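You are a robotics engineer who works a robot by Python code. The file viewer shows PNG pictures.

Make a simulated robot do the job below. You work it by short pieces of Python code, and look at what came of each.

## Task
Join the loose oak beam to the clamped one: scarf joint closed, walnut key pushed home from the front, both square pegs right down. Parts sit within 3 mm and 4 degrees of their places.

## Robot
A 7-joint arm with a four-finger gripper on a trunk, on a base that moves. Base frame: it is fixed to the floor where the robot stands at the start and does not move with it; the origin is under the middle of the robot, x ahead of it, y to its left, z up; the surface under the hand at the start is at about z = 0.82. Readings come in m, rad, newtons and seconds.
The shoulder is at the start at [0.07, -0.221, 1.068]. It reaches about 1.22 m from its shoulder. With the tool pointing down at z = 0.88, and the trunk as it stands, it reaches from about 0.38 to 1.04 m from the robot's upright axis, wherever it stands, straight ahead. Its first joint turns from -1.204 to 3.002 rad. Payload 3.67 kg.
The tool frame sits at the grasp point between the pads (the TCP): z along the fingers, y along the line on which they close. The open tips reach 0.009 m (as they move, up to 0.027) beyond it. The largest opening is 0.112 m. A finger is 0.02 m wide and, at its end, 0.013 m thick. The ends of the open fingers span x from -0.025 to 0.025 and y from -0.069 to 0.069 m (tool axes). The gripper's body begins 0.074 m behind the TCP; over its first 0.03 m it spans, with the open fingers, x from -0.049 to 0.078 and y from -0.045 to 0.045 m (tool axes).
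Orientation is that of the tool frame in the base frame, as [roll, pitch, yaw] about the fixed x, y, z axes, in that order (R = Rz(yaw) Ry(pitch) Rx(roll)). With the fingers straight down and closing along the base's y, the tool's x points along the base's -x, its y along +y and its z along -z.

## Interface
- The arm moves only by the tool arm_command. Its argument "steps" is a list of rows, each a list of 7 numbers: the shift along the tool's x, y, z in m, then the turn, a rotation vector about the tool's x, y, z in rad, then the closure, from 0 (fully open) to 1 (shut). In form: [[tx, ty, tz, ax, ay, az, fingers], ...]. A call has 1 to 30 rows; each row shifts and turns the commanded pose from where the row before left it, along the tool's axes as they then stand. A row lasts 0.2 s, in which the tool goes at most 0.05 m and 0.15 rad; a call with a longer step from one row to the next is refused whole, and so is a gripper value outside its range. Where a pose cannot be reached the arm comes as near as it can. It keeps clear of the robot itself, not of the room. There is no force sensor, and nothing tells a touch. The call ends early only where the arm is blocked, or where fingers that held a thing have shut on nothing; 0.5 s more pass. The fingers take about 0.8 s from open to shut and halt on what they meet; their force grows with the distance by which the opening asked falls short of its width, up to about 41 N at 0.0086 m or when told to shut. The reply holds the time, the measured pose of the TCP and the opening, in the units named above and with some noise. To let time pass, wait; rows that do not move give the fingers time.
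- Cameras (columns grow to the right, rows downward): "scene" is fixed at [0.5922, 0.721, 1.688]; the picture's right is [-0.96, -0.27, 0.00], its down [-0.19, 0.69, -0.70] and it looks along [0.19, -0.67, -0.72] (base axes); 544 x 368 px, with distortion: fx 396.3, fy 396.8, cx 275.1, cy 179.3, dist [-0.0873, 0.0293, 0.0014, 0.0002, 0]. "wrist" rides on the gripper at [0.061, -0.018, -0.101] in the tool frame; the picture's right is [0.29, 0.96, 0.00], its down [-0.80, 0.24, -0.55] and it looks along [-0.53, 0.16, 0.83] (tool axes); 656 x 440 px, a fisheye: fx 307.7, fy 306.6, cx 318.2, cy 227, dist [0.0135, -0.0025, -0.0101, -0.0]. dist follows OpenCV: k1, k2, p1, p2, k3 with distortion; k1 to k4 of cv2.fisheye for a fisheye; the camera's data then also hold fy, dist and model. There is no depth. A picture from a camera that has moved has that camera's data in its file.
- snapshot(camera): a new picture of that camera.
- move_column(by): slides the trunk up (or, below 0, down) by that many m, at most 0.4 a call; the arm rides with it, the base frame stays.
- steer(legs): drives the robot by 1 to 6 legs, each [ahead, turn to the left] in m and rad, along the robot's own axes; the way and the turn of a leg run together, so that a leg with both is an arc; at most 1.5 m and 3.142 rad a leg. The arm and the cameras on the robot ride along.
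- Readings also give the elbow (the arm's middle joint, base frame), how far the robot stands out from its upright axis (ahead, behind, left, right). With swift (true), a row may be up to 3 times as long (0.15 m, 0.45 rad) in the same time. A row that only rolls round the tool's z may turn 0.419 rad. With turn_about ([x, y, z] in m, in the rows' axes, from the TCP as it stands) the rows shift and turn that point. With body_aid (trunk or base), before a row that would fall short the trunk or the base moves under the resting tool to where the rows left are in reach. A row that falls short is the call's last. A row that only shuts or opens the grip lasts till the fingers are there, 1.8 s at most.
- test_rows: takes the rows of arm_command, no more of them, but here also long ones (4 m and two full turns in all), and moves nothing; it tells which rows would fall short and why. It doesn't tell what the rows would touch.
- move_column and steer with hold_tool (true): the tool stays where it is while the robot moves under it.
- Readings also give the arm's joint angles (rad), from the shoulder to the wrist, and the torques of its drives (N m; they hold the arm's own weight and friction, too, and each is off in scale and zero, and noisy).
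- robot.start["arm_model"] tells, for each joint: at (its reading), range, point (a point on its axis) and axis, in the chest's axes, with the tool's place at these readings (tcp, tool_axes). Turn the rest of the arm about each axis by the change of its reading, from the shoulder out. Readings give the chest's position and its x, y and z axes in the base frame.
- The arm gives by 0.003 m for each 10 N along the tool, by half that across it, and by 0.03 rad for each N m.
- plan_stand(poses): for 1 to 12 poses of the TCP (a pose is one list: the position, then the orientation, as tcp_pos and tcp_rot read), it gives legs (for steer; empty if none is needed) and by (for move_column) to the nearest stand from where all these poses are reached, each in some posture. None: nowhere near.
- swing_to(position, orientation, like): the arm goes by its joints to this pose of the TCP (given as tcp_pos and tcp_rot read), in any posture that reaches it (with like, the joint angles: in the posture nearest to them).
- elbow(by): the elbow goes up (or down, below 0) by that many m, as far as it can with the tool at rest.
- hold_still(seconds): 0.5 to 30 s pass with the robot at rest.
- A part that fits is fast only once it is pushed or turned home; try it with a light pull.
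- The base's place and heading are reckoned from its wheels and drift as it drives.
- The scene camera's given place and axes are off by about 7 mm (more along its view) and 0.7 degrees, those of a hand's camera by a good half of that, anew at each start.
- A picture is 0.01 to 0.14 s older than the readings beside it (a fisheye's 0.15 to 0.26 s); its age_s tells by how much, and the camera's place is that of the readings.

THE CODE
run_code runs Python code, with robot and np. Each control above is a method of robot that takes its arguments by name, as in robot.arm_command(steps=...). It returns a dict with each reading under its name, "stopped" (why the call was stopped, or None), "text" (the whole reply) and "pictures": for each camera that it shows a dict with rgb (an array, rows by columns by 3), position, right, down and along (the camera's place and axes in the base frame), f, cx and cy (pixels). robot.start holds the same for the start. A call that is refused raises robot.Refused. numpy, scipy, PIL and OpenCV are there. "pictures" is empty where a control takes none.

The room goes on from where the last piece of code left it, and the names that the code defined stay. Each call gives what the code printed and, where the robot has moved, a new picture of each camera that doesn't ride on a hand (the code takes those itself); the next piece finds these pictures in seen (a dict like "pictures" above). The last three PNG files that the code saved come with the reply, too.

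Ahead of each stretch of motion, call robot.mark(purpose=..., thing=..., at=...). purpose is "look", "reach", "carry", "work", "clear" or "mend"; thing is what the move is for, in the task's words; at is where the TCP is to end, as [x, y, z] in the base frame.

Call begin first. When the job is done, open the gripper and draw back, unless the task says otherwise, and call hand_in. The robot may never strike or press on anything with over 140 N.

Request:
begin()

```text
The code runs in /workdir/runs/start0.
t: 0.0
tcp_pos: [0.6865, -0.1717, 1.1535]
tcp_rot: [3.141, -0.002, -3.141]
finger_gap: 0.1121
joint angles: [2.871, 0.012, 0.108, 1.772, -0.045, -1.101, 0.12]
joint torques: [35.19, 0.21, 0.76, -15.52, 0.73, 0.19, -0.24]
elbow: [0.2455, -0.2211, 1.5588]
trunk travel left (down, up): [-0.516, 0.324]
robot x, y, heading: [-0.0009, 0.0009, -0.003]
stands out: [0.741, 0.28, 0.3, 0.3]
chest position: [0.0005, -0.0001, 1.0673]
chest axes: [[1.0, 0.0, -0.0001], [0.0, 1.0, 0.0003], [0.0001, -0.0003, 1.0]]
at 0 s; pictures: scene
```

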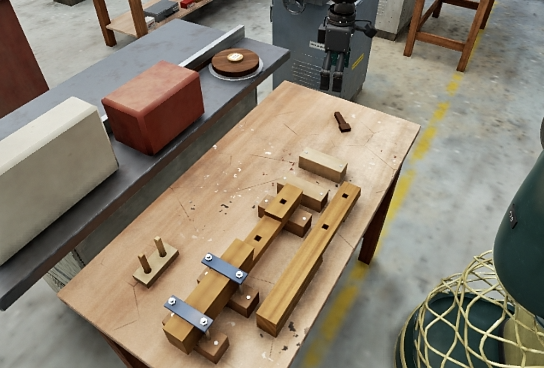

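```python
from PIL import Image
import cv2
print({k:v for k,v in robot.start.items() if k not in('pictures',)})
r=robot.snapshot(camera='scene'); sc=r['pictures']['scene']
r2=robot.snapshot(camera='wrist'); wr=r2['pictures']['wrist']
print({k:v for k,v in sc.items() if k!='rgb'})
print({k:v for k,v in wr.items() if k!='rgb'})
Image.fromarray(sc['rgb']).crop((100,90,400,368)).resize((1500,1390),Image.BICUBIC).save('s.png')
Image.fromarray(wr['rgb']).resize((1312,880),Image.BICUBIC).save('w.png')
```

```text
{'stopped': None, 'text': 't: 0.0\ntcp_pos: [0.6865, -0.1717, 1.1535]\ntcp_rot: [3.141, -0.002, -3.141]\nfinger_gap: 0.1121\njoint angles: [2.871, 0.012, 0.108, 1.772, -0.045, -1.101, 0.12]\njoint torques: [35.19, 0.21, 0.76, -15.52, 0.73, 0.19, -0.24]\nelbow: [0.2455, -0.2211, 1.5588]\ntrunk travel left (down, up): [-0.516, 0.324]\nrobot x, y, heading: [-0.0009, 0.0009, -0.003]\nstands out: [0.741, 0.28, 0.3, 0.3]\nchest position: [0.0005, -0.0001, 1.0673]\nchest axes: [[1.0, 0.0, -0.0001], [0.0, 1.0, 0.0003], [0.0001, -0.0003, 1.0]]', 't': 0.0, 'tcp_pos': [0.6865, -0.1717, 1.1535], 'tcp_rot': [3.141, -0.002, -3.141], 'finger_gap': 0.1121, 'joint angles': [2.871, 0.012, 0.108, 1.772, -0.045, -1.101, 0.12], 'joint torques': [35.19, 0.21, 0.76, -15.52, 0.73, 0.19, -0.24], 'elbow': [0.2455, -0.2211, 1.5588], 'trunk travel left (down, up)': [-0.516, 0.324], 'robot x, y, heading': [-0.0009, 0.0009, -0.003], 'stands out': [0.741, 0.28, 0.3, 0.3], 'chest position': [0.0005, -0.0001, 1.0673], 'chest axes': [[1.0, 0.0, -0.0001], [0.0, 1.0, 0.0003], [0.0001, -0.0003, 1.0]], 'arm_model': {'at': [2.87019, 0.01187, 0.10786, 1.77186, -0.0452, -1.10165, 0.1213], 'range': [[-1.15192, 2.96706], [-0.40143, 2.56563], [-2.56563, 2.56563], [0.03491, 2.51327], [-2.86234, 2.86234], [-2.00713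, 2.00713], [-3.00197, 3.00197]], 'point': [[0.0698, -0.1359, 0.0001], [0.0698, -0.2212, 0.0002], [0.1116, -0.223, 0.1504], [0.2442, -0.2234, 0.4914], [0.3968, -0.2064, 0.4546], [0.6858, -0.1713, 0.307], [0.6858, -0.1713, 0.252]], 'axis': [[0.0, -1.0, 0.0003], [0.9635, -0.0001, -0.2679], [0.2679, -0.0117, 0.9634], [-0.1005, 0.9941, 0.04], [0.8854, 0.1077, -0.4521], [0.1209, -0.9927, 0.0002], [0.0001, -0.0002, -1.0]], 'slides': [False, False, False, False, False, False, False], 'tcp': [0.6858, -0.1713, 0.0855], 'tool_axes': [[-1.0, 0.0001, -0.0001], [0.0001, 1.0, -0.0002], [0.0001, -0.0002, -1.0]]}}
{'position': array([0.5922, 0.721 , 1.688 ]), 'right': array([-0.9642, -0.2653,  0.    ]), 'down': array([-0.1898,  0.6897, -0.6987]), 'along': array([ 0.1853, -0.6737, -0.7154]), 'f': 396.3, 'cx': 275.1, 'cy': 179.3, 'fy': 396.8, 'dist': array([-0.0873,  0.0293,  0.0014,  0.0002,  0.    ]), 'model': 'radial', 'age_s': 0.1}
{'position': array([ 0.6264, -0.1916,  1.2518]), 'right': array([-2.887e-01,  9.574e-01,  5.000e-04]), 'down': array([0.7966, 0.2399, 0.5547]), 'along': array([ 0.531 ,  0.1606, -0.832 ]), 'f': 307.7, 'cx': 318.2, 'cy': 227.0, 'fy': 306.6, 'dist': array([ 0.0135, -0.0025, -0.0101, -0.    ]), 'model': 'fisheye', 'age_s': 0.226}
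at 0 s; pictures: s.png, w.png
```

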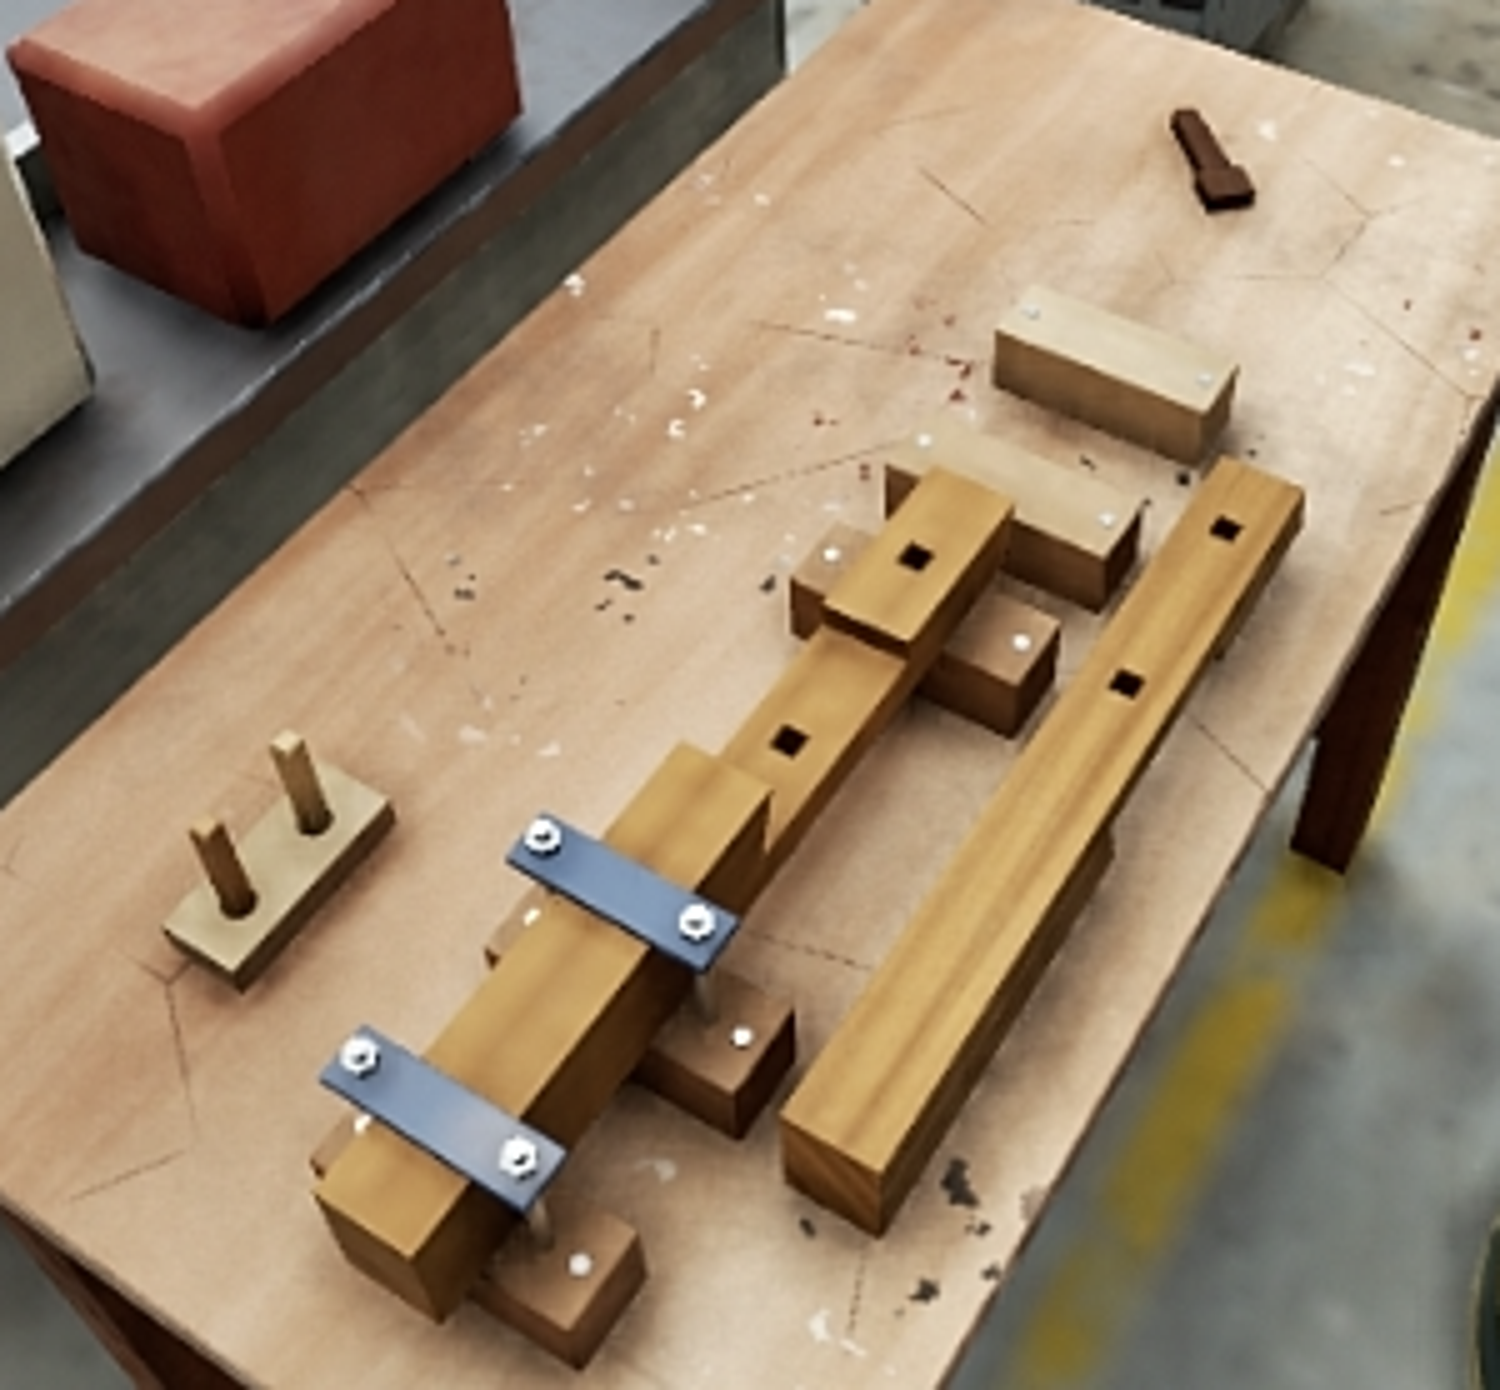

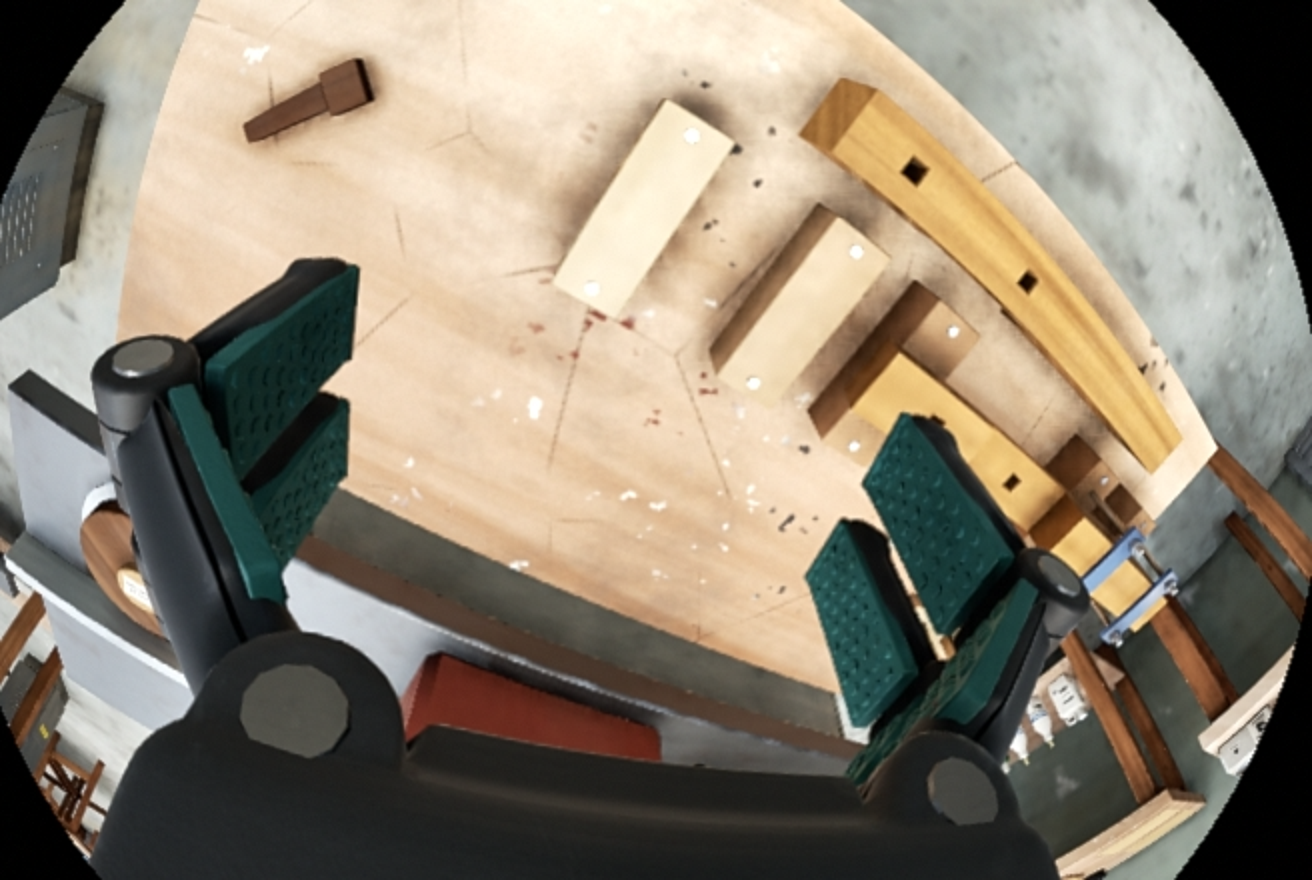

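```python
from scipy.spatial.transform import Rotation as Rot
from scipy.optimize import least_squares
np.set_printoptions(precision=4,suppress=True)
def snap(cam,n=6):
    ps=[robot.snapshot(camera=cam) for _ in range(n)]
    p=dict(ps[-1]['pictures'][cam])
    p['rgb']=np.mean([q['pictures'][cam]['rgb'].astype(float) for q in ps],0).round().astype(np.uint8)
    for k in ('position','right','down','along'):
        p[k]=np.mean([q['pictures'][cam][k] for q in ps],0)
    try:
        p['tcp']=np.mean([q['tcp_pos'] for q in ps],0)
        p['R']=Rot.from_euler('xyz',[q['tcp_rot'] for q in ps]).mean().as_matrix()
    except Exception as e: print('no pose',e, ps[-1].keys())
    return p
def KK(p): return np.array([[p['f'],0,p['cx']],[0,p['fy'],p['cy']],[0,0,1.]])
def RR(p):
    M=np.array([p['right'],p['down'],p['along']]).T
    u,s,v=np.linalg.svd(M); return u@v
def proj(p,P):
    P=np.atleast_2d(np.array(P,float)); C=(P-p['position'])@RR(p)
    if p['model']=='fisheye':
        r=np.hypot(C[:,0],C[:,1]); th=np.arctan2(r,C[:,2]); k=p['dist']
        td=th*(1+k[0]*th**2+k[1]*th**4+k[2]*th**6+k[3]*th**8)
        s=td/np.maximum(r,1e-12)
        return np.c_[p['f']*C[:,0]*s+p['cx'],p['fy']*C[:,1]*s+p['cy']]
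    return cv2.projectPoints(C,np.zeros(3),np.zeros(3),KK(p),np.array(p['dist'],float))[0][:,0]
def ray(p,uv):
    uv=np.atleast_2d(np.array(uv,float))
    if p['model']=='fisheye':
        x=(uv[:,0]-p['cx'])/p['f']; y=(uv[:,1]-p['cy'])/p['fy']; td=np.hypot(x,y); th=td.copy(); k=p['dist']
        for _ in range(30): th=td/(1+k[0]*th**2+k[1]*th**4+k[2]*th**6+k[3]*th**8)
        s=np.sin(th)/np.maximum(td,1e-12); d=np.c_[x*s,y*s,np.cos(th)]
    else:
        n=cv2.undistortPoints(uv[:,None],KK(p),np.array(p['dist'],float))[:,0]; d=np.c_[n,np.ones(len(n))]
        d/=np.linalg.norm(d,axis=1)[:,None]
    return d@RR(p).T
def onz(p,uv,z):
    d=ray(p,uv); return p['position']+d*((z-p['position'][2])/d[:,2])[:,None]
def tri(obs):
    A=np.zeros((3,3));b=np.zeros(3)
    for p,uv in obs:
        d=ray(p,uv)[0];M=np.eye(3)-np.outer(d,d);A+=M;b+=M@p['position']
    X=np.linalg.solve(A,b)
    return X,[np.round(proj(p,X)[0]-uv,1) for p,uv in obs]
def zoom(p,x0,y0,x1,y1,s,name,pts=None,lines=None,gamma=1.0,grid=True):
    im=p['rgb'][y0:y1,x0:x1]
    im=(255*(im/255.)**gamma).astype(np.uint8)
    im=cv2.resize(im,None,fx=s,fy=s,interpolation=cv2.INTER_CUBIC).copy()
    f=lambda u,v:(int(round((u-x0+.5)*s-.5)),int(round((v-y0+.5)*s-.5)))
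    st=10 if s>=5 else 20
    if grid:
        for u in range((x0//st+1)*st,x1,st):
            X=f(u,0)[0]; cv2.line(im,(X,0),(X,8),(0,255,255),1); cv2.putText(im,str(u),(X-12,20),0,0.38,(0,255,255),1)
        for v in range((y0//st+1)*st,y1,st):
            Y=f(0,v)[1]; cv2.line(im,(0,Y),(8,Y),(0,255,255),1); cv2.putText(im,str(v),(10,Y+4),0,0.38,(0,255,255),1)
        for u in range((x0//st+1)*st,x1,st):
            for v in range((y0//st+1)*st,y1,st): cv2.circle(im,f(u,v),1,(0,200,255),-1)
    if pts is not None:
        for u,v in proj(p,pts): cv2.circle(im,f(u,v),3,(255,0,0),1)
    if lines is not None:
        for a,b in lines:
            q=proj(p,np.linspace(a,b,12))
            for i in range(11): cv2.line(im,f(*q[i]),f(*q[i+1]),(0,0,255),1,cv2.LINE_AA)
    Image.fromarray(im).save(name)
S0=snap('scene',12); W0=snap('wrist',8)
zoom(S0,225,135,375,280,9,'a.png',gamma=0.7)
zoom(S0,120,225,330,368,7,'b.png',gamma=0.7)
zoom(W0,340,20,620,340,4,'c.png')
print(W0.keys())
```

```text
no pose 'tcp_pos' dict_keys(['stopped', 'text', 'taken', 'pictures'])
no pose 'tcp_pos' dict_keys(['stopped', 'text', 'taken', 'pictures'])
dict_keys(['position', 'right', 'down', 'along', 'f', 'cx', 'cy', 'fy', 'dist', 'model', 'age_s', 'rgb'])
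at 0 s; pictures: a.png, b.png, c.png
```

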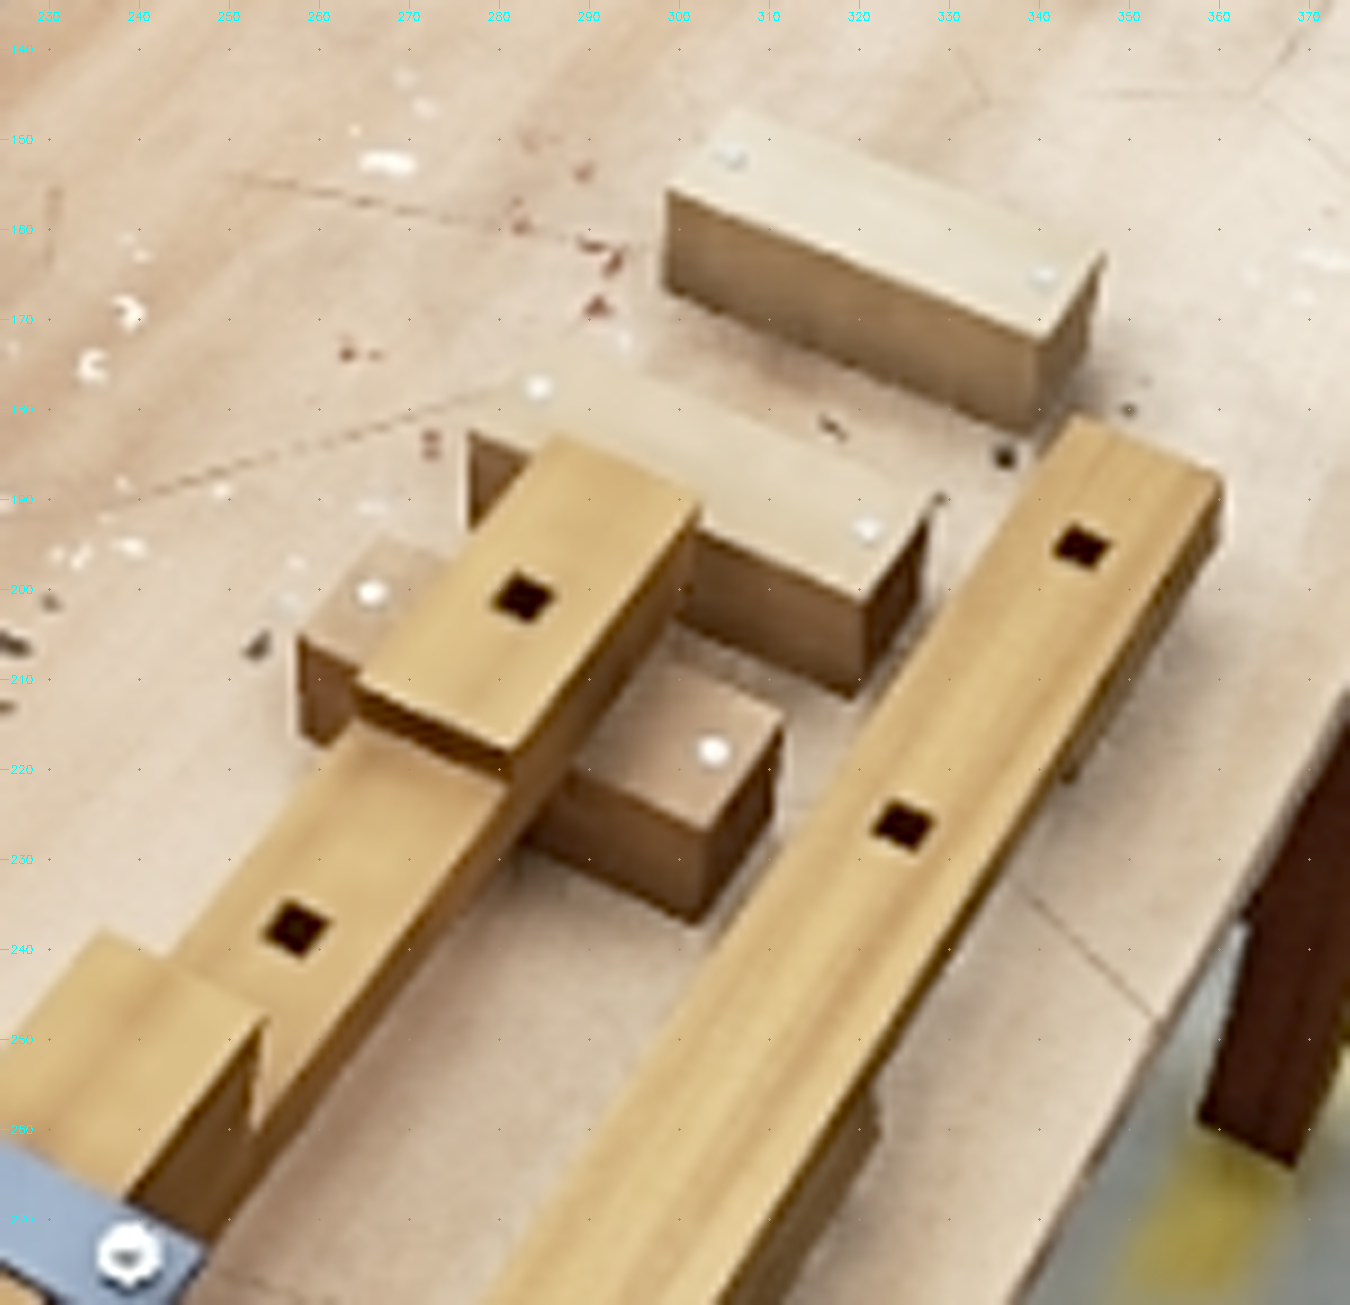

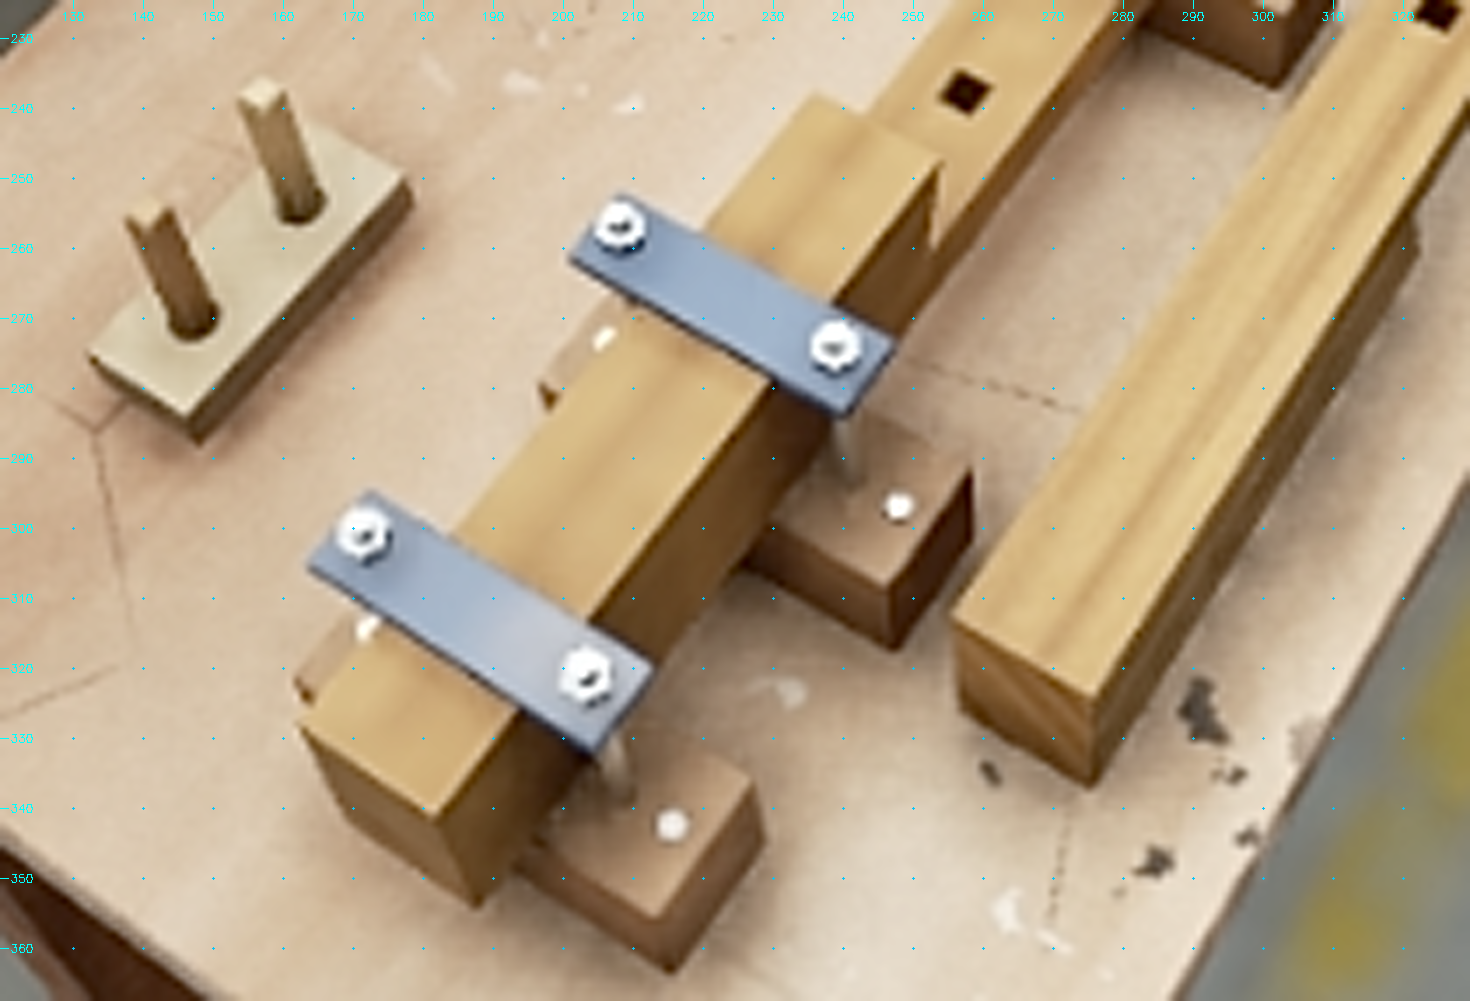

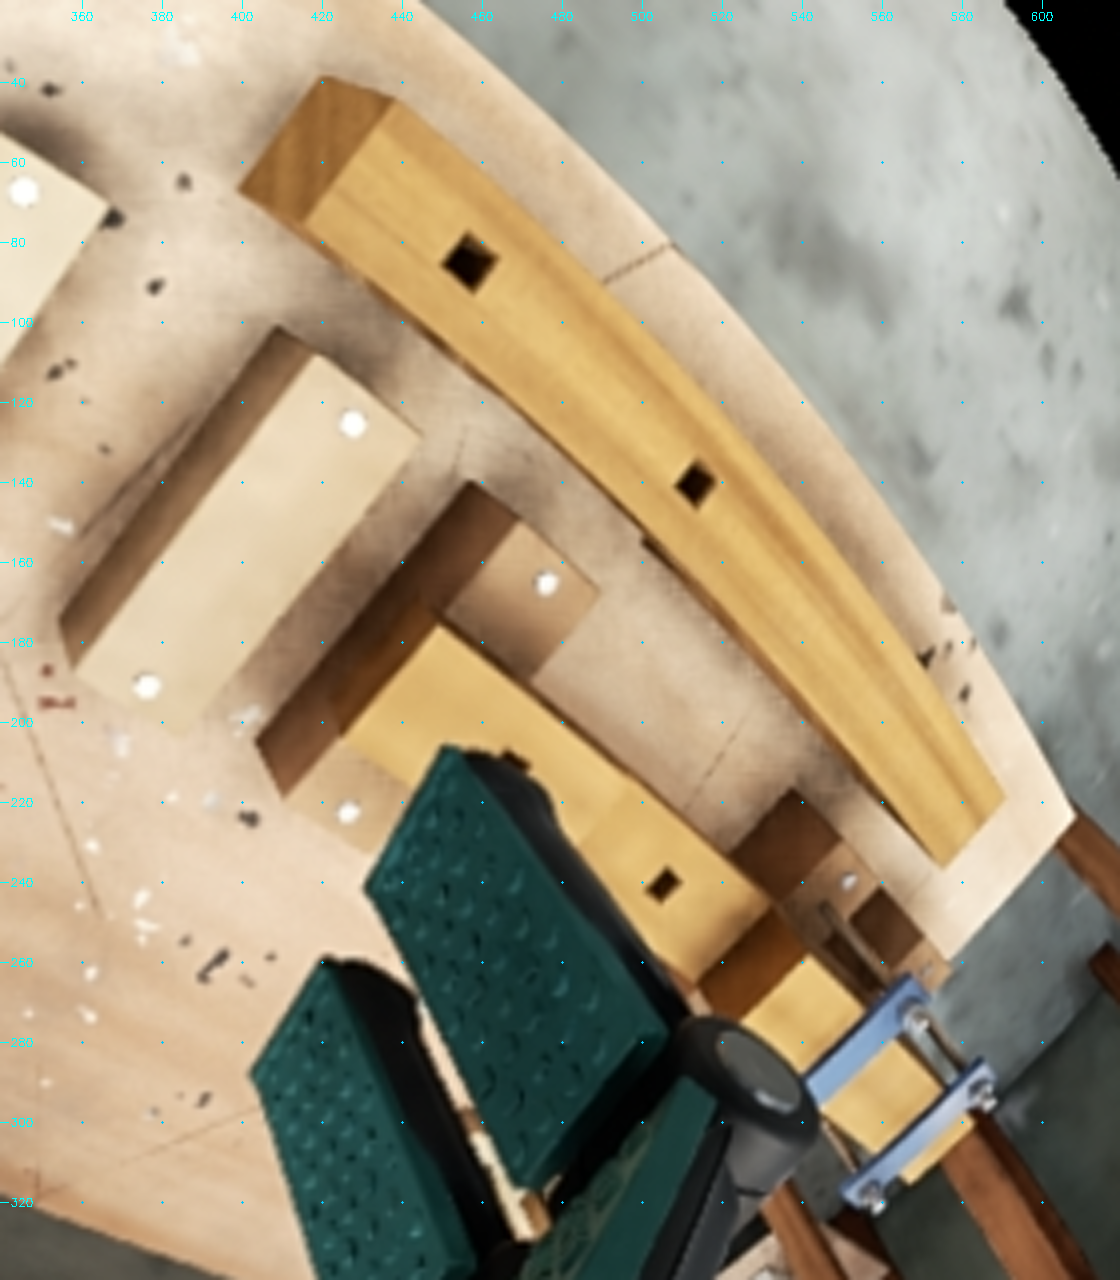

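```python
def Z(x0,y0,s): return lambda X,Y: np.array([x0+(X+.5)/s-.5,y0+(Y+.5)/s-.5])
A=Z(225,135,9);B=Z(120,225,7);C=Z(340,20,4);Wf=Z(0,0,2);Sf=Z(100,90,5)
pairs={
'scr_far_front':(A(1043,274),C(23,191)),
'scr_far_back':(A(732,156),Wf(592,289)),
'scr_2_front':(A(868,528),C(353,424)),
'scr_2_back':(A(538,387),C(147,686)),
'scr_3_front':(A(714,750),C(547,583)),
'scr_3_back':(A(371,592),C(349,812)),
'scr_4_front':(B(899,506),C(849,881)),
'Lhole1':(A(1081,547),C(469,262)),
'Lhole2':(A(903,826),C(695,483)),
'Fhole2':(A(296,929),C(663,885)),
'Lend_back':(B(952,616),C(947,868)),
'Lend_front':(B(1094,697),C(1005,797)),
'Fnose_front':(A(701,503),C(440,623)),
'Fnose_back':(A(556,430),C(341,737)),
'Fsh_front':(A(265,1015),C(806,958)),
'spot1':(A(1005,457),C(155,287)),
'spot2':(A(1129,410),C(184,181)),
'spot3':(A(258,648),C(249,818)),
'Lnose_front':(A(1222,478),C(395,98)),
'Lnose_back':(A(1078,413),C(303,222)),
'nut1f':(B(835,346),C(917,1020)),
'nut2f':(B(586,675),C(985,1097)),
'nut2b':(B(363,533),C(874,1200)),
'white':(A(387,162),Wf(535,407)),
}
for k,(a,b) in pairs.items():
    print(k,*tri([(S0,a),(W0,b)]))
zoom(S0,320,100,365,140,20,'a.png',gamma=0.5)
zoom(W0,110,15,200,85,12,'b.png',gamma=0.6)
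print(robot.snapshot(camera='wrist')['text'])
```

```text
scr_far_front [ 0.6363 -0.1536  0.8753] [array([-1.8, -0.4]), array([ 1.4, -4.2])]
scr_far_back [ 0.7471 -0.1825  0.878 ] [array([-1.4, -0.8]), array([ 1.5, -3.6])]
scr_2_front [ 0.6707 -0.0286  0.8734] [array([-1.7, -0.5]), array([ 1.4, -3.4])]
scr_2_back [ 0.7822 -0.0592  0.8758] [array([-1. , -0.6]), array([ 1. , -2.2])]
scr_3_front [0.6971 0.0681 0.8717] [array([-1.5, -0.5]), array([ 1.1, -2.5])]
scr_3_back [0.8091 0.0373 0.874 ] [array([-0.8, -0.5]), array([ 0.8, -1.6])]
scr_4_front [0.7675 0.3216 0.8685] [array([-0.9, -0.4]), array([ 0.5, -1. ])]
Lhole1 [ 0.606  -0.0214  0.8904] [array([-1.9, -0.3]), array([ 1.5, -3.8])]
Lhole2 [0.638  0.0948 0.8885] [array([-1.7, -0.4]), array([ 1.2, -2.7])]
Fhole2 [0.7885 0.1784 0.8962] [array([-0.9, -0.5]), array([ 0.6, -1.3])]
Lend_back [0.7355 0.3619 0.8874] [array([-0.5, -0.2]), array([ 0.3, -0.5])]
Lend_front [0.6886 0.3743 0.8854] [array([-1.2, -0.4]), array([ 0.6, -1.2])]
Fnose_front [0.7154 0.0105 0.9127] [array([-1.2, -0.5]), array([ 1.1, -2.5])]
Fnose_back [ 0.763  -0.0045  0.9157] [array([-1. , -0.5]), array([ 1. , -2.1])]
Fsh_front [0.7786 0.2345 0.9384] [array([-1.2, -0.7]), array([ 0.9, -1.7])]
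spot1 [ 0.6452 -0.0991  0.8439] [array([-4.6, -1.3]), array([ 3.8, -9.7])]
spot2 [ 0.6086 -0.1075  0.866 ] [array([-4.8, -0.8]), array([  3.7, -10.2])]
spot3 [0.8506 0.0262 0.8225] [array([-0.8, -0.5]), array([ 0.7, -1.4])]
Lnose_front [ 0.5684 -0.0623  0.8886] [array([-2.1, -0.1]), array([ 1.4, -4.3])]
Lnose_back [ 0.6155 -0.0759  0.8919] [array([-2. , -0.3]), array([ 1.6, -4.3])]
nut1f [0.7843 0.3177 0.9532] [array([-0.8, -0.4]), array([ 0.5, -1. ])]
nut2f [0.8167 0.4349 0.9517] [array([-0.5, -0.3]), array([ 0.2, -0.5])]
nut2b [0.895  0.413  0.9525] [array([-0.4, -0.3]), array([ 0.2, -0.5])]
white [ 0.873  -0.1999  0.8293] [array([-0.6, -0.5]), array([ 0.7, -1.4])]
taken
at 0 s; pictures: a.png, b.png
```

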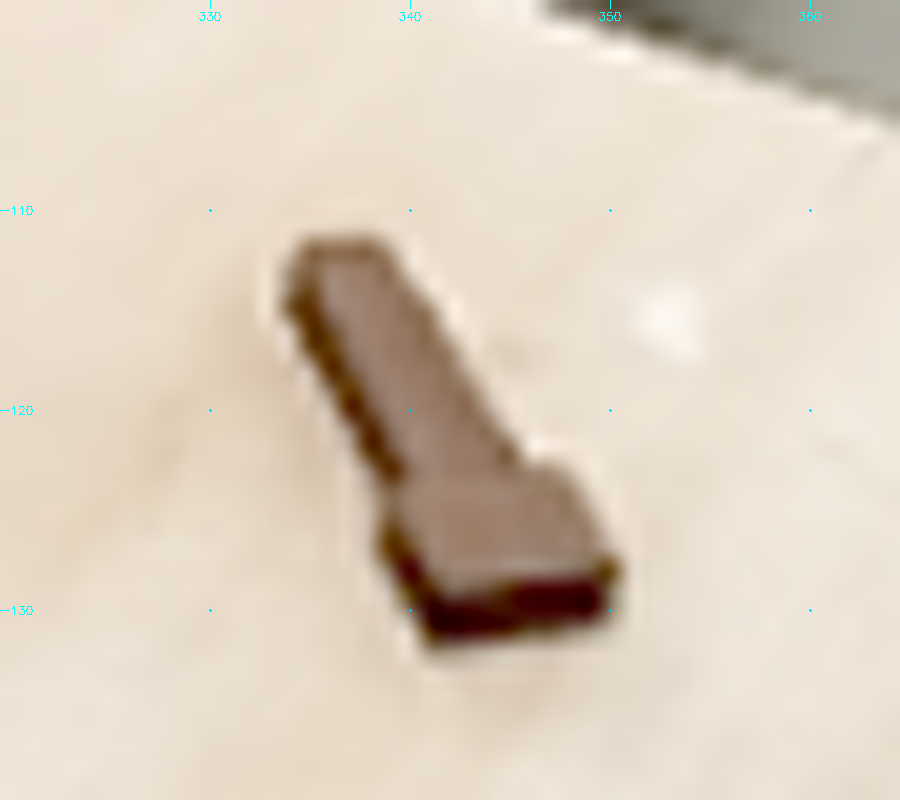

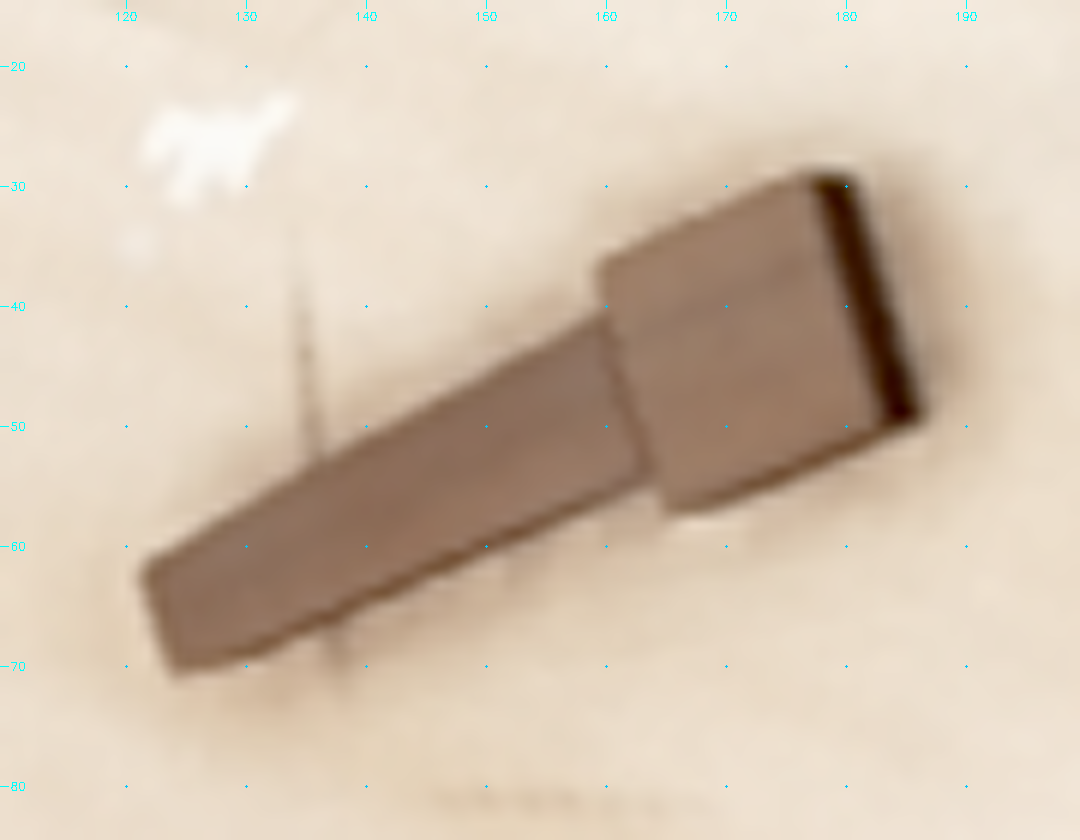

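```python
for i in range(5):
    p=robot.snapshot(camera='wrist')['pictures']['wrist']; print(p['position'],p['right'],p['along'])
print(W0['position'])
zoom(W0,30,110,200,330,5,'a.png',gamma=0.55)
zoom(W0,390,190,560,400,5,'b.png',gamma=0.55)
zoom(S0,300,0,390,110,10,'c.png',gamma=0.55,pts=[[0.6865,-0.1717,1.1535]])
print([m for m in dir(robot) if not m.startswith('_')])
```

```text
[ 0.6264 -0.1916  1.2518] [-0.2887  0.9574  0.0005] [ 0.531   0.1606 -0.832 ]
[ 0.6264 -0.1916  1.2518] [-0.2887  0.9574  0.0005] [ 0.531   0.1606 -0.832 ]
[ 0.6264 -0.1916  1.2518] [-0.2887  0.9574  0.0005] [ 0.531   0.1606 -0.832 ]
[ 0.6264 -0.1916  1.2518] [-0.2887  0.9574  0.0005] [ 0.531   0.1606 -0.832 ]
[ 0.6264 -0.1916  1.2518] [-0.2887  0.9574  0.0005] [ 0.531   0.1606 -0.832 ]
[ 0.6264 -0.1916  1.2518]
['Refused', 'start']
at 0 s; pictures: a.png, b.png, c.png
```

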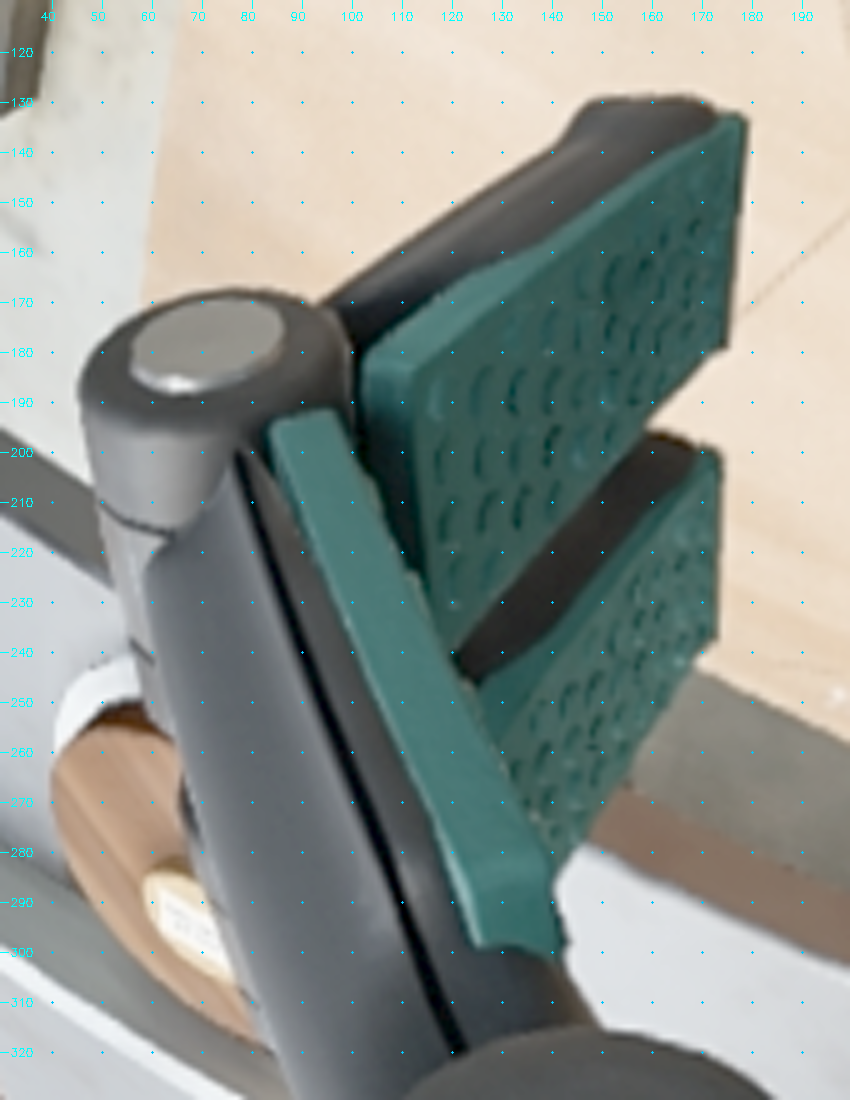

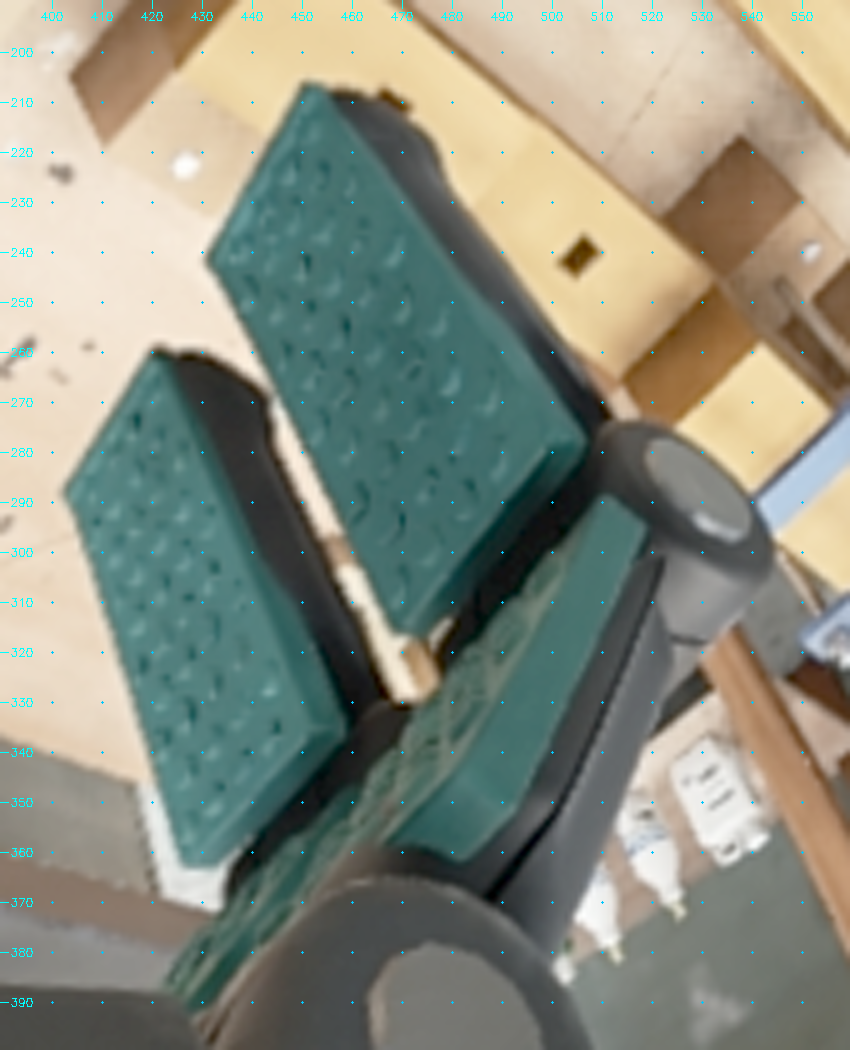

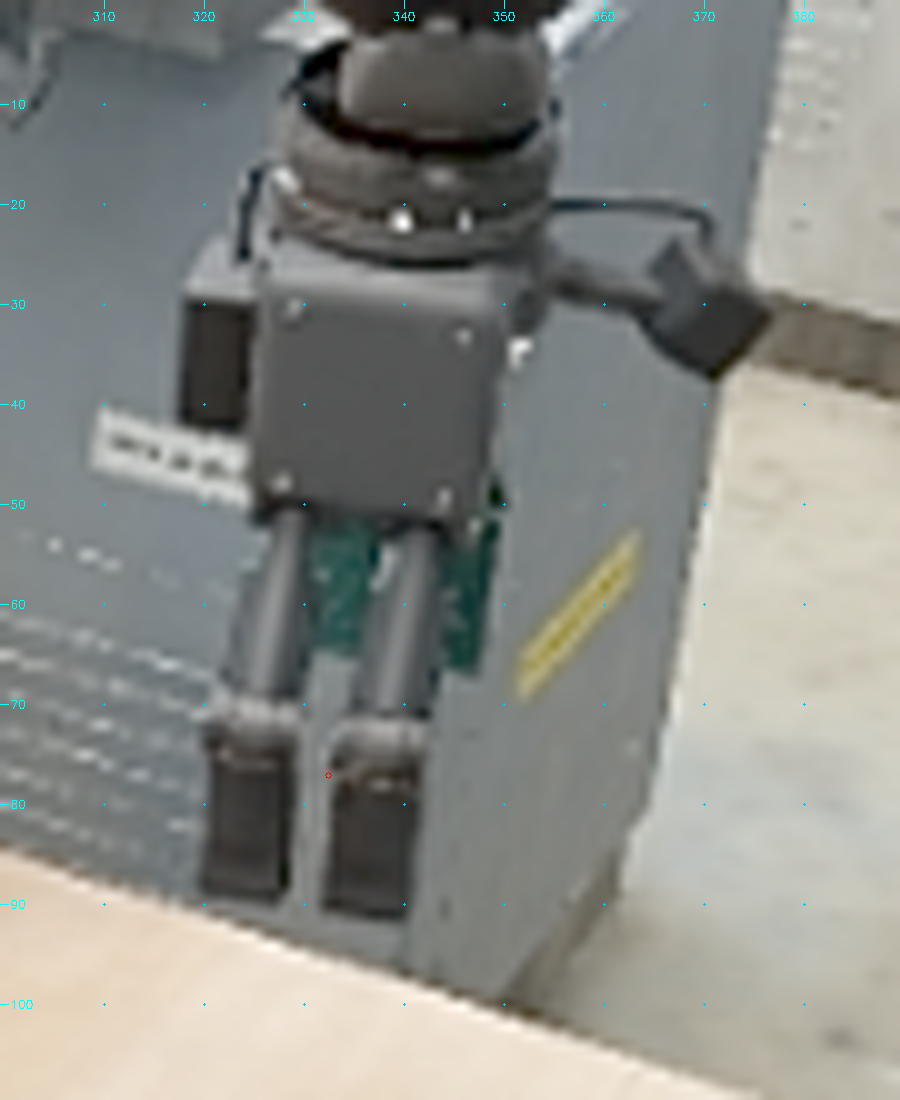

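```python
st=robot.start
R0=Rot.from_euler('xyz',st['tcp_rot']).as_matrix(); P0=np.array(st['tcp_pos'])
R0n=np.diag([-1.,1,-1])
Wt=dict(W0); Wt['position']=np.array([0.061,-0.018,-0.101])
for k in('right','down','along'): Wt[k]=R0n.T@W0[k]
a=Z(30,110,5);b=Z(390,190,5)
tips=[a(748,120),a(728,345),a(722,452),a(718,640),b(305,83),b(207,258),b(153,350),b(64,492)]
mod=[[x,y,0.009] for y in(-.056,.056) for x in(.025,.005,-.005,-.025)]
print(proj(Wt,mod)-tips); print(onz(Wt,tips,0.009))
# key
k=Z(110,15,12)
kp=onz(W0,[k(140,570),k(175,678),k(605,315),k(650,478),k(597,265),k(665,512),k(812,175),k(885,425)],0.836);print(kp)
print(onz(S0,[B(300,205),B(192,320)],0.84), onz(S0,[B(90,355),B(186,418),B(402,178)],0.84))
```

```text
[[ 14.343  -16.5625]
 [ 12.5738 -14.6621]
 [ 11.8213 -14.74  ]
 [ 10.1472 -14.1687]
 [  8.3644 -13.0782]
 [  7.2268 -11.255 ]
 [  8.0782 -12.8585]
 [  7.1621 -10.9982]]
[[ 0.0171 -0.0611  0.009 ]
 [-0.0031 -0.0611  0.009 ]
 [-0.0137 -0.0611  0.009 ]
 [-0.0349 -0.061   0.009 ]
 [ 0.018   0.0555  0.009 ]
 [-0.0017  0.0557  0.009 ]
 [-0.0132  0.0559  0.009 ]
 [-0.0331  0.0559  0.009 ]]
[[ 0.698  -0.468   0.836 ]
 [ 0.7112 -0.4606  0.836 ]
 [ 0.6607 -0.4064  0.836 ]
 [ 0.6795 -0.3966  0.836 ]
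 [ 0.6549 -0.4088  0.836 ]
 [ 0.6833 -0.3939  0.836 ]
 [ 0.6414 -0.3831  0.836 ]
 [ 0.6695 -0.3676  0.836 ]]
[[1.0184 0.2541 0.84  ]
 [1.0338 0.3086 0.84  ]] [[1.062  0.3314 0.84  ]
 [1.0175 0.3442 0.84  ]
 [0.9874 0.233  0.84  ]]
at 0 s; pictures: none, as the robot has not moved
```

```python
from scipy.interpolate import PchipInterpolator
def Rpsi(psi,tilt=0.):  # psi: heading (deg) of the tool's -x; tilt about tool y
    return Rot.from_euler('z',psi,degrees=True).as_matrix()@R0n@Rot.from_euler('y',tilt,degrees=True).as_matrix()
cmd={'p':np.array([0.6863,-0.1714,1.1528]),'R':R0n.copy(),'g':0.0,'psi':0.0}
def rows_from(poses):
    p,R=cmd['p'].copy(),cmd['R'].copy(); rows=[]
    for q,Q,g in poses:
        rows.append([*map(float,R.T@(q-p)),*map(float,Rot.from_matrix(R.T@Q).as_rotvec()),float(np.clip(g,0,1))]); p,R=q,Q
    return rows
def plan(wps,v=0.045,w=0.14,ease=2,Rend=None):
    # wps: [x,y,z,psi,g]
    W=np.array([[*cmd['p'],cmd['psi'],cmd['g']]]+[list(x) for x in wps],float)
    cost=lambda D:np.maximum(np.maximum(np.linalg.norm(D[:,:3],axis=1)/v,np.abs(np.radians(D[:,3]))/w),1e-9)
    t=np.r_[0,np.cumsum(cost(np.diff(W,axis=0)))]
    D=PchipInterpolator(t,W)(np.linspace(0,t[-1],2000)); s=np.r_[0,np.cumsum(cost(np.diff(D,axis=0)))]
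    n=1
    while True:
        sp=np.minimum(1,np.minimum(np.arange(1,n+1),np.arange(n,0,-1))/(ease+.5))
        if sp.sum()>=s[-1]: break
        n+=1
    ss=np.cumsum(sp)/sp.sum()*s[-1]
    Q=np.array([np.interp(ss,s,D[:,i]) for i in range(5)]).T
    e0=Rot.from_matrix(Rpsi(cmd['psi']).T@cmd['R']).as_rotvec()
    e1=e0 if Rend is None else np.array(Rend,float)
    return [(q[:3],Rpsi(q[3])@Rot.from_rotvec(e0+(e1-e0)*f).as_matrix(),q[4]) for q,f in zip(Q,ss/ss[-1])],Q[-1,3]
LOG=[]
def report(r):
    global last
    last=r; p=np.array(r['tcp_pos']);R=Rot.from_euler('xyz',r['tcp_rot']).as_matrix()
    LOG.append((dict(cmd),r))
    print('t',r['t'],'stopped',r['stopped'],'tcp',p,'err mm',np.round((p-cmd['p'])*1e3,1),'rot err mrad',np.round(Rot.from_matrix(R@cmd['R'].T).as_rotvec()*1e3,1),'gap',r['finger_gap'])
    print(' q',r.get('joint angles'),'tau',r.get('joint torques'),'chest',r.get('chest position'))
def go(wps,test=False,**kw):
    poses,psi=plan(wps,**kw)
    if test:
        print(len(poses),robot.test_rows(steps=rows_from(poses[::max(1,len(poses)//15)]+poses[-1:]))['text']);return
    for i in range(0,len(poses),30):
        ch=poses[i:i+30]; r=robot.arm_command(steps=rows_from(ch))
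        cmd.update(p=ch[-1][0].copy(),R=ch[-1][1].copy(),g=ch[-1][2])
        if r['stopped']: print(r['text']); break
    cmd['psi']=psi; report(r); return r
def grip(g):
    r=robot.arm_command(steps=[[0,0,0,0,0,0,float(g)]]); cmd['g']=g; report(r); return r
def snap(cam,n=6):
    ps=[robot.snapshot(camera=cam)['pictures'][cam] for _ in range(n+1)][1:]
    p=dict(ps[-1]); p['rgb']=np.mean([q['rgb'].astype(float) for q in ps],0).round().astype(np.uint8)
    p['cmd']=dict(cmd); p['tcp']=np.array(last['tcp_pos']); p['R']=Rot.from_euler('xyz',last['tcp_rot']).as_matrix()
    return p
W0['cmd']=dict(cmd);W0['tcp']=P0;W0['R']=R0
go([[0.66,0.06,1.07,-42,0],[0.66,0.18,0.97,-105.4,0],[0.66,0.18,0.875,-105.4,0],[0.66,0.18,1.05,-105.4,0],[0.73,-0.04,1.05,74.6,0],[0.73,-0.04,0.92,74.6,0]],test=True)
robot.mark(purpose='reach',thing='loose oak beam',at=[0.662,0.185,0.875])
r=go([[0.66,0.07,1.07,-42,0]])
print(r['text'],r['pictures'].keys())
W1=snap('wrist'); 
print(W1['R'].T@(W1['position']-W1['tcp']), W1['R'].T@RR(W1), R0.T@RR(W0))
zoom(W1,0,0,656,440,2,'a.png')
```

```text
47 every row is in reach
t 2.1 stopped None tcp [0.6603 0.0687 1.0699] err mm [ 0.3 -1.3 -0.1] rot err mrad [-1.6 -2.6  0.4] gap 0.1121
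 q [2.765, -0.161, 0.44, 1.758, -0.031, -0.976, 1.215] tau [36.42, 11.22, -0.11, -15.24, 0.74, 0.59, -0.25] chest [0.0004, -0.0004, 1.0671]
t: 2.1
tcp_pos: [0.6603, 0.0687, 1.0699]
tcp_rot: [3.141, 0.003, 2.409]
finger_gap: 0.1121
joint angles: [2.765, -0.161, 0.44, 1.758, -0.031, -0.976, 1.215]
joint torques: [36.42, 11.22, -0.11, -15.24, 0.74, 0.59, -0.25]
elbow: [0.2923, -0.1239, 1.5272]
joints allow a turn about the tool's z of: [0.349, -5.061]
trunk travel left (down, up): [-0.516, 0.324]
robot x, y, heading: [-0.0009, 0.0009, -0.003]
stands out: [0.729, 0.28, 0.3, 0.3]
chest position: [0.0004, -0.0004, 1.0671]
chest axes: [[1.0, -0.0001, -0.0001], [0.0001, 1.0, 0.0006], [0.0001, -0.0006, 1.0]] dict_keys([])
[ 0.0601 -0.0179 -0.1012] [[ 0.2885 -0.7982 -0.5289]
 [ 0.9575  0.2399  0.1601]
 [-0.0009 -0.5526  0.8335]] [[ 0.2881 -0.7957 -0.5328]
 [ 0.9576  0.2398  0.1598]
 [ 0.0006 -0.5562  0.831 ]]
at 2 s; pictures: scene, a.png
```

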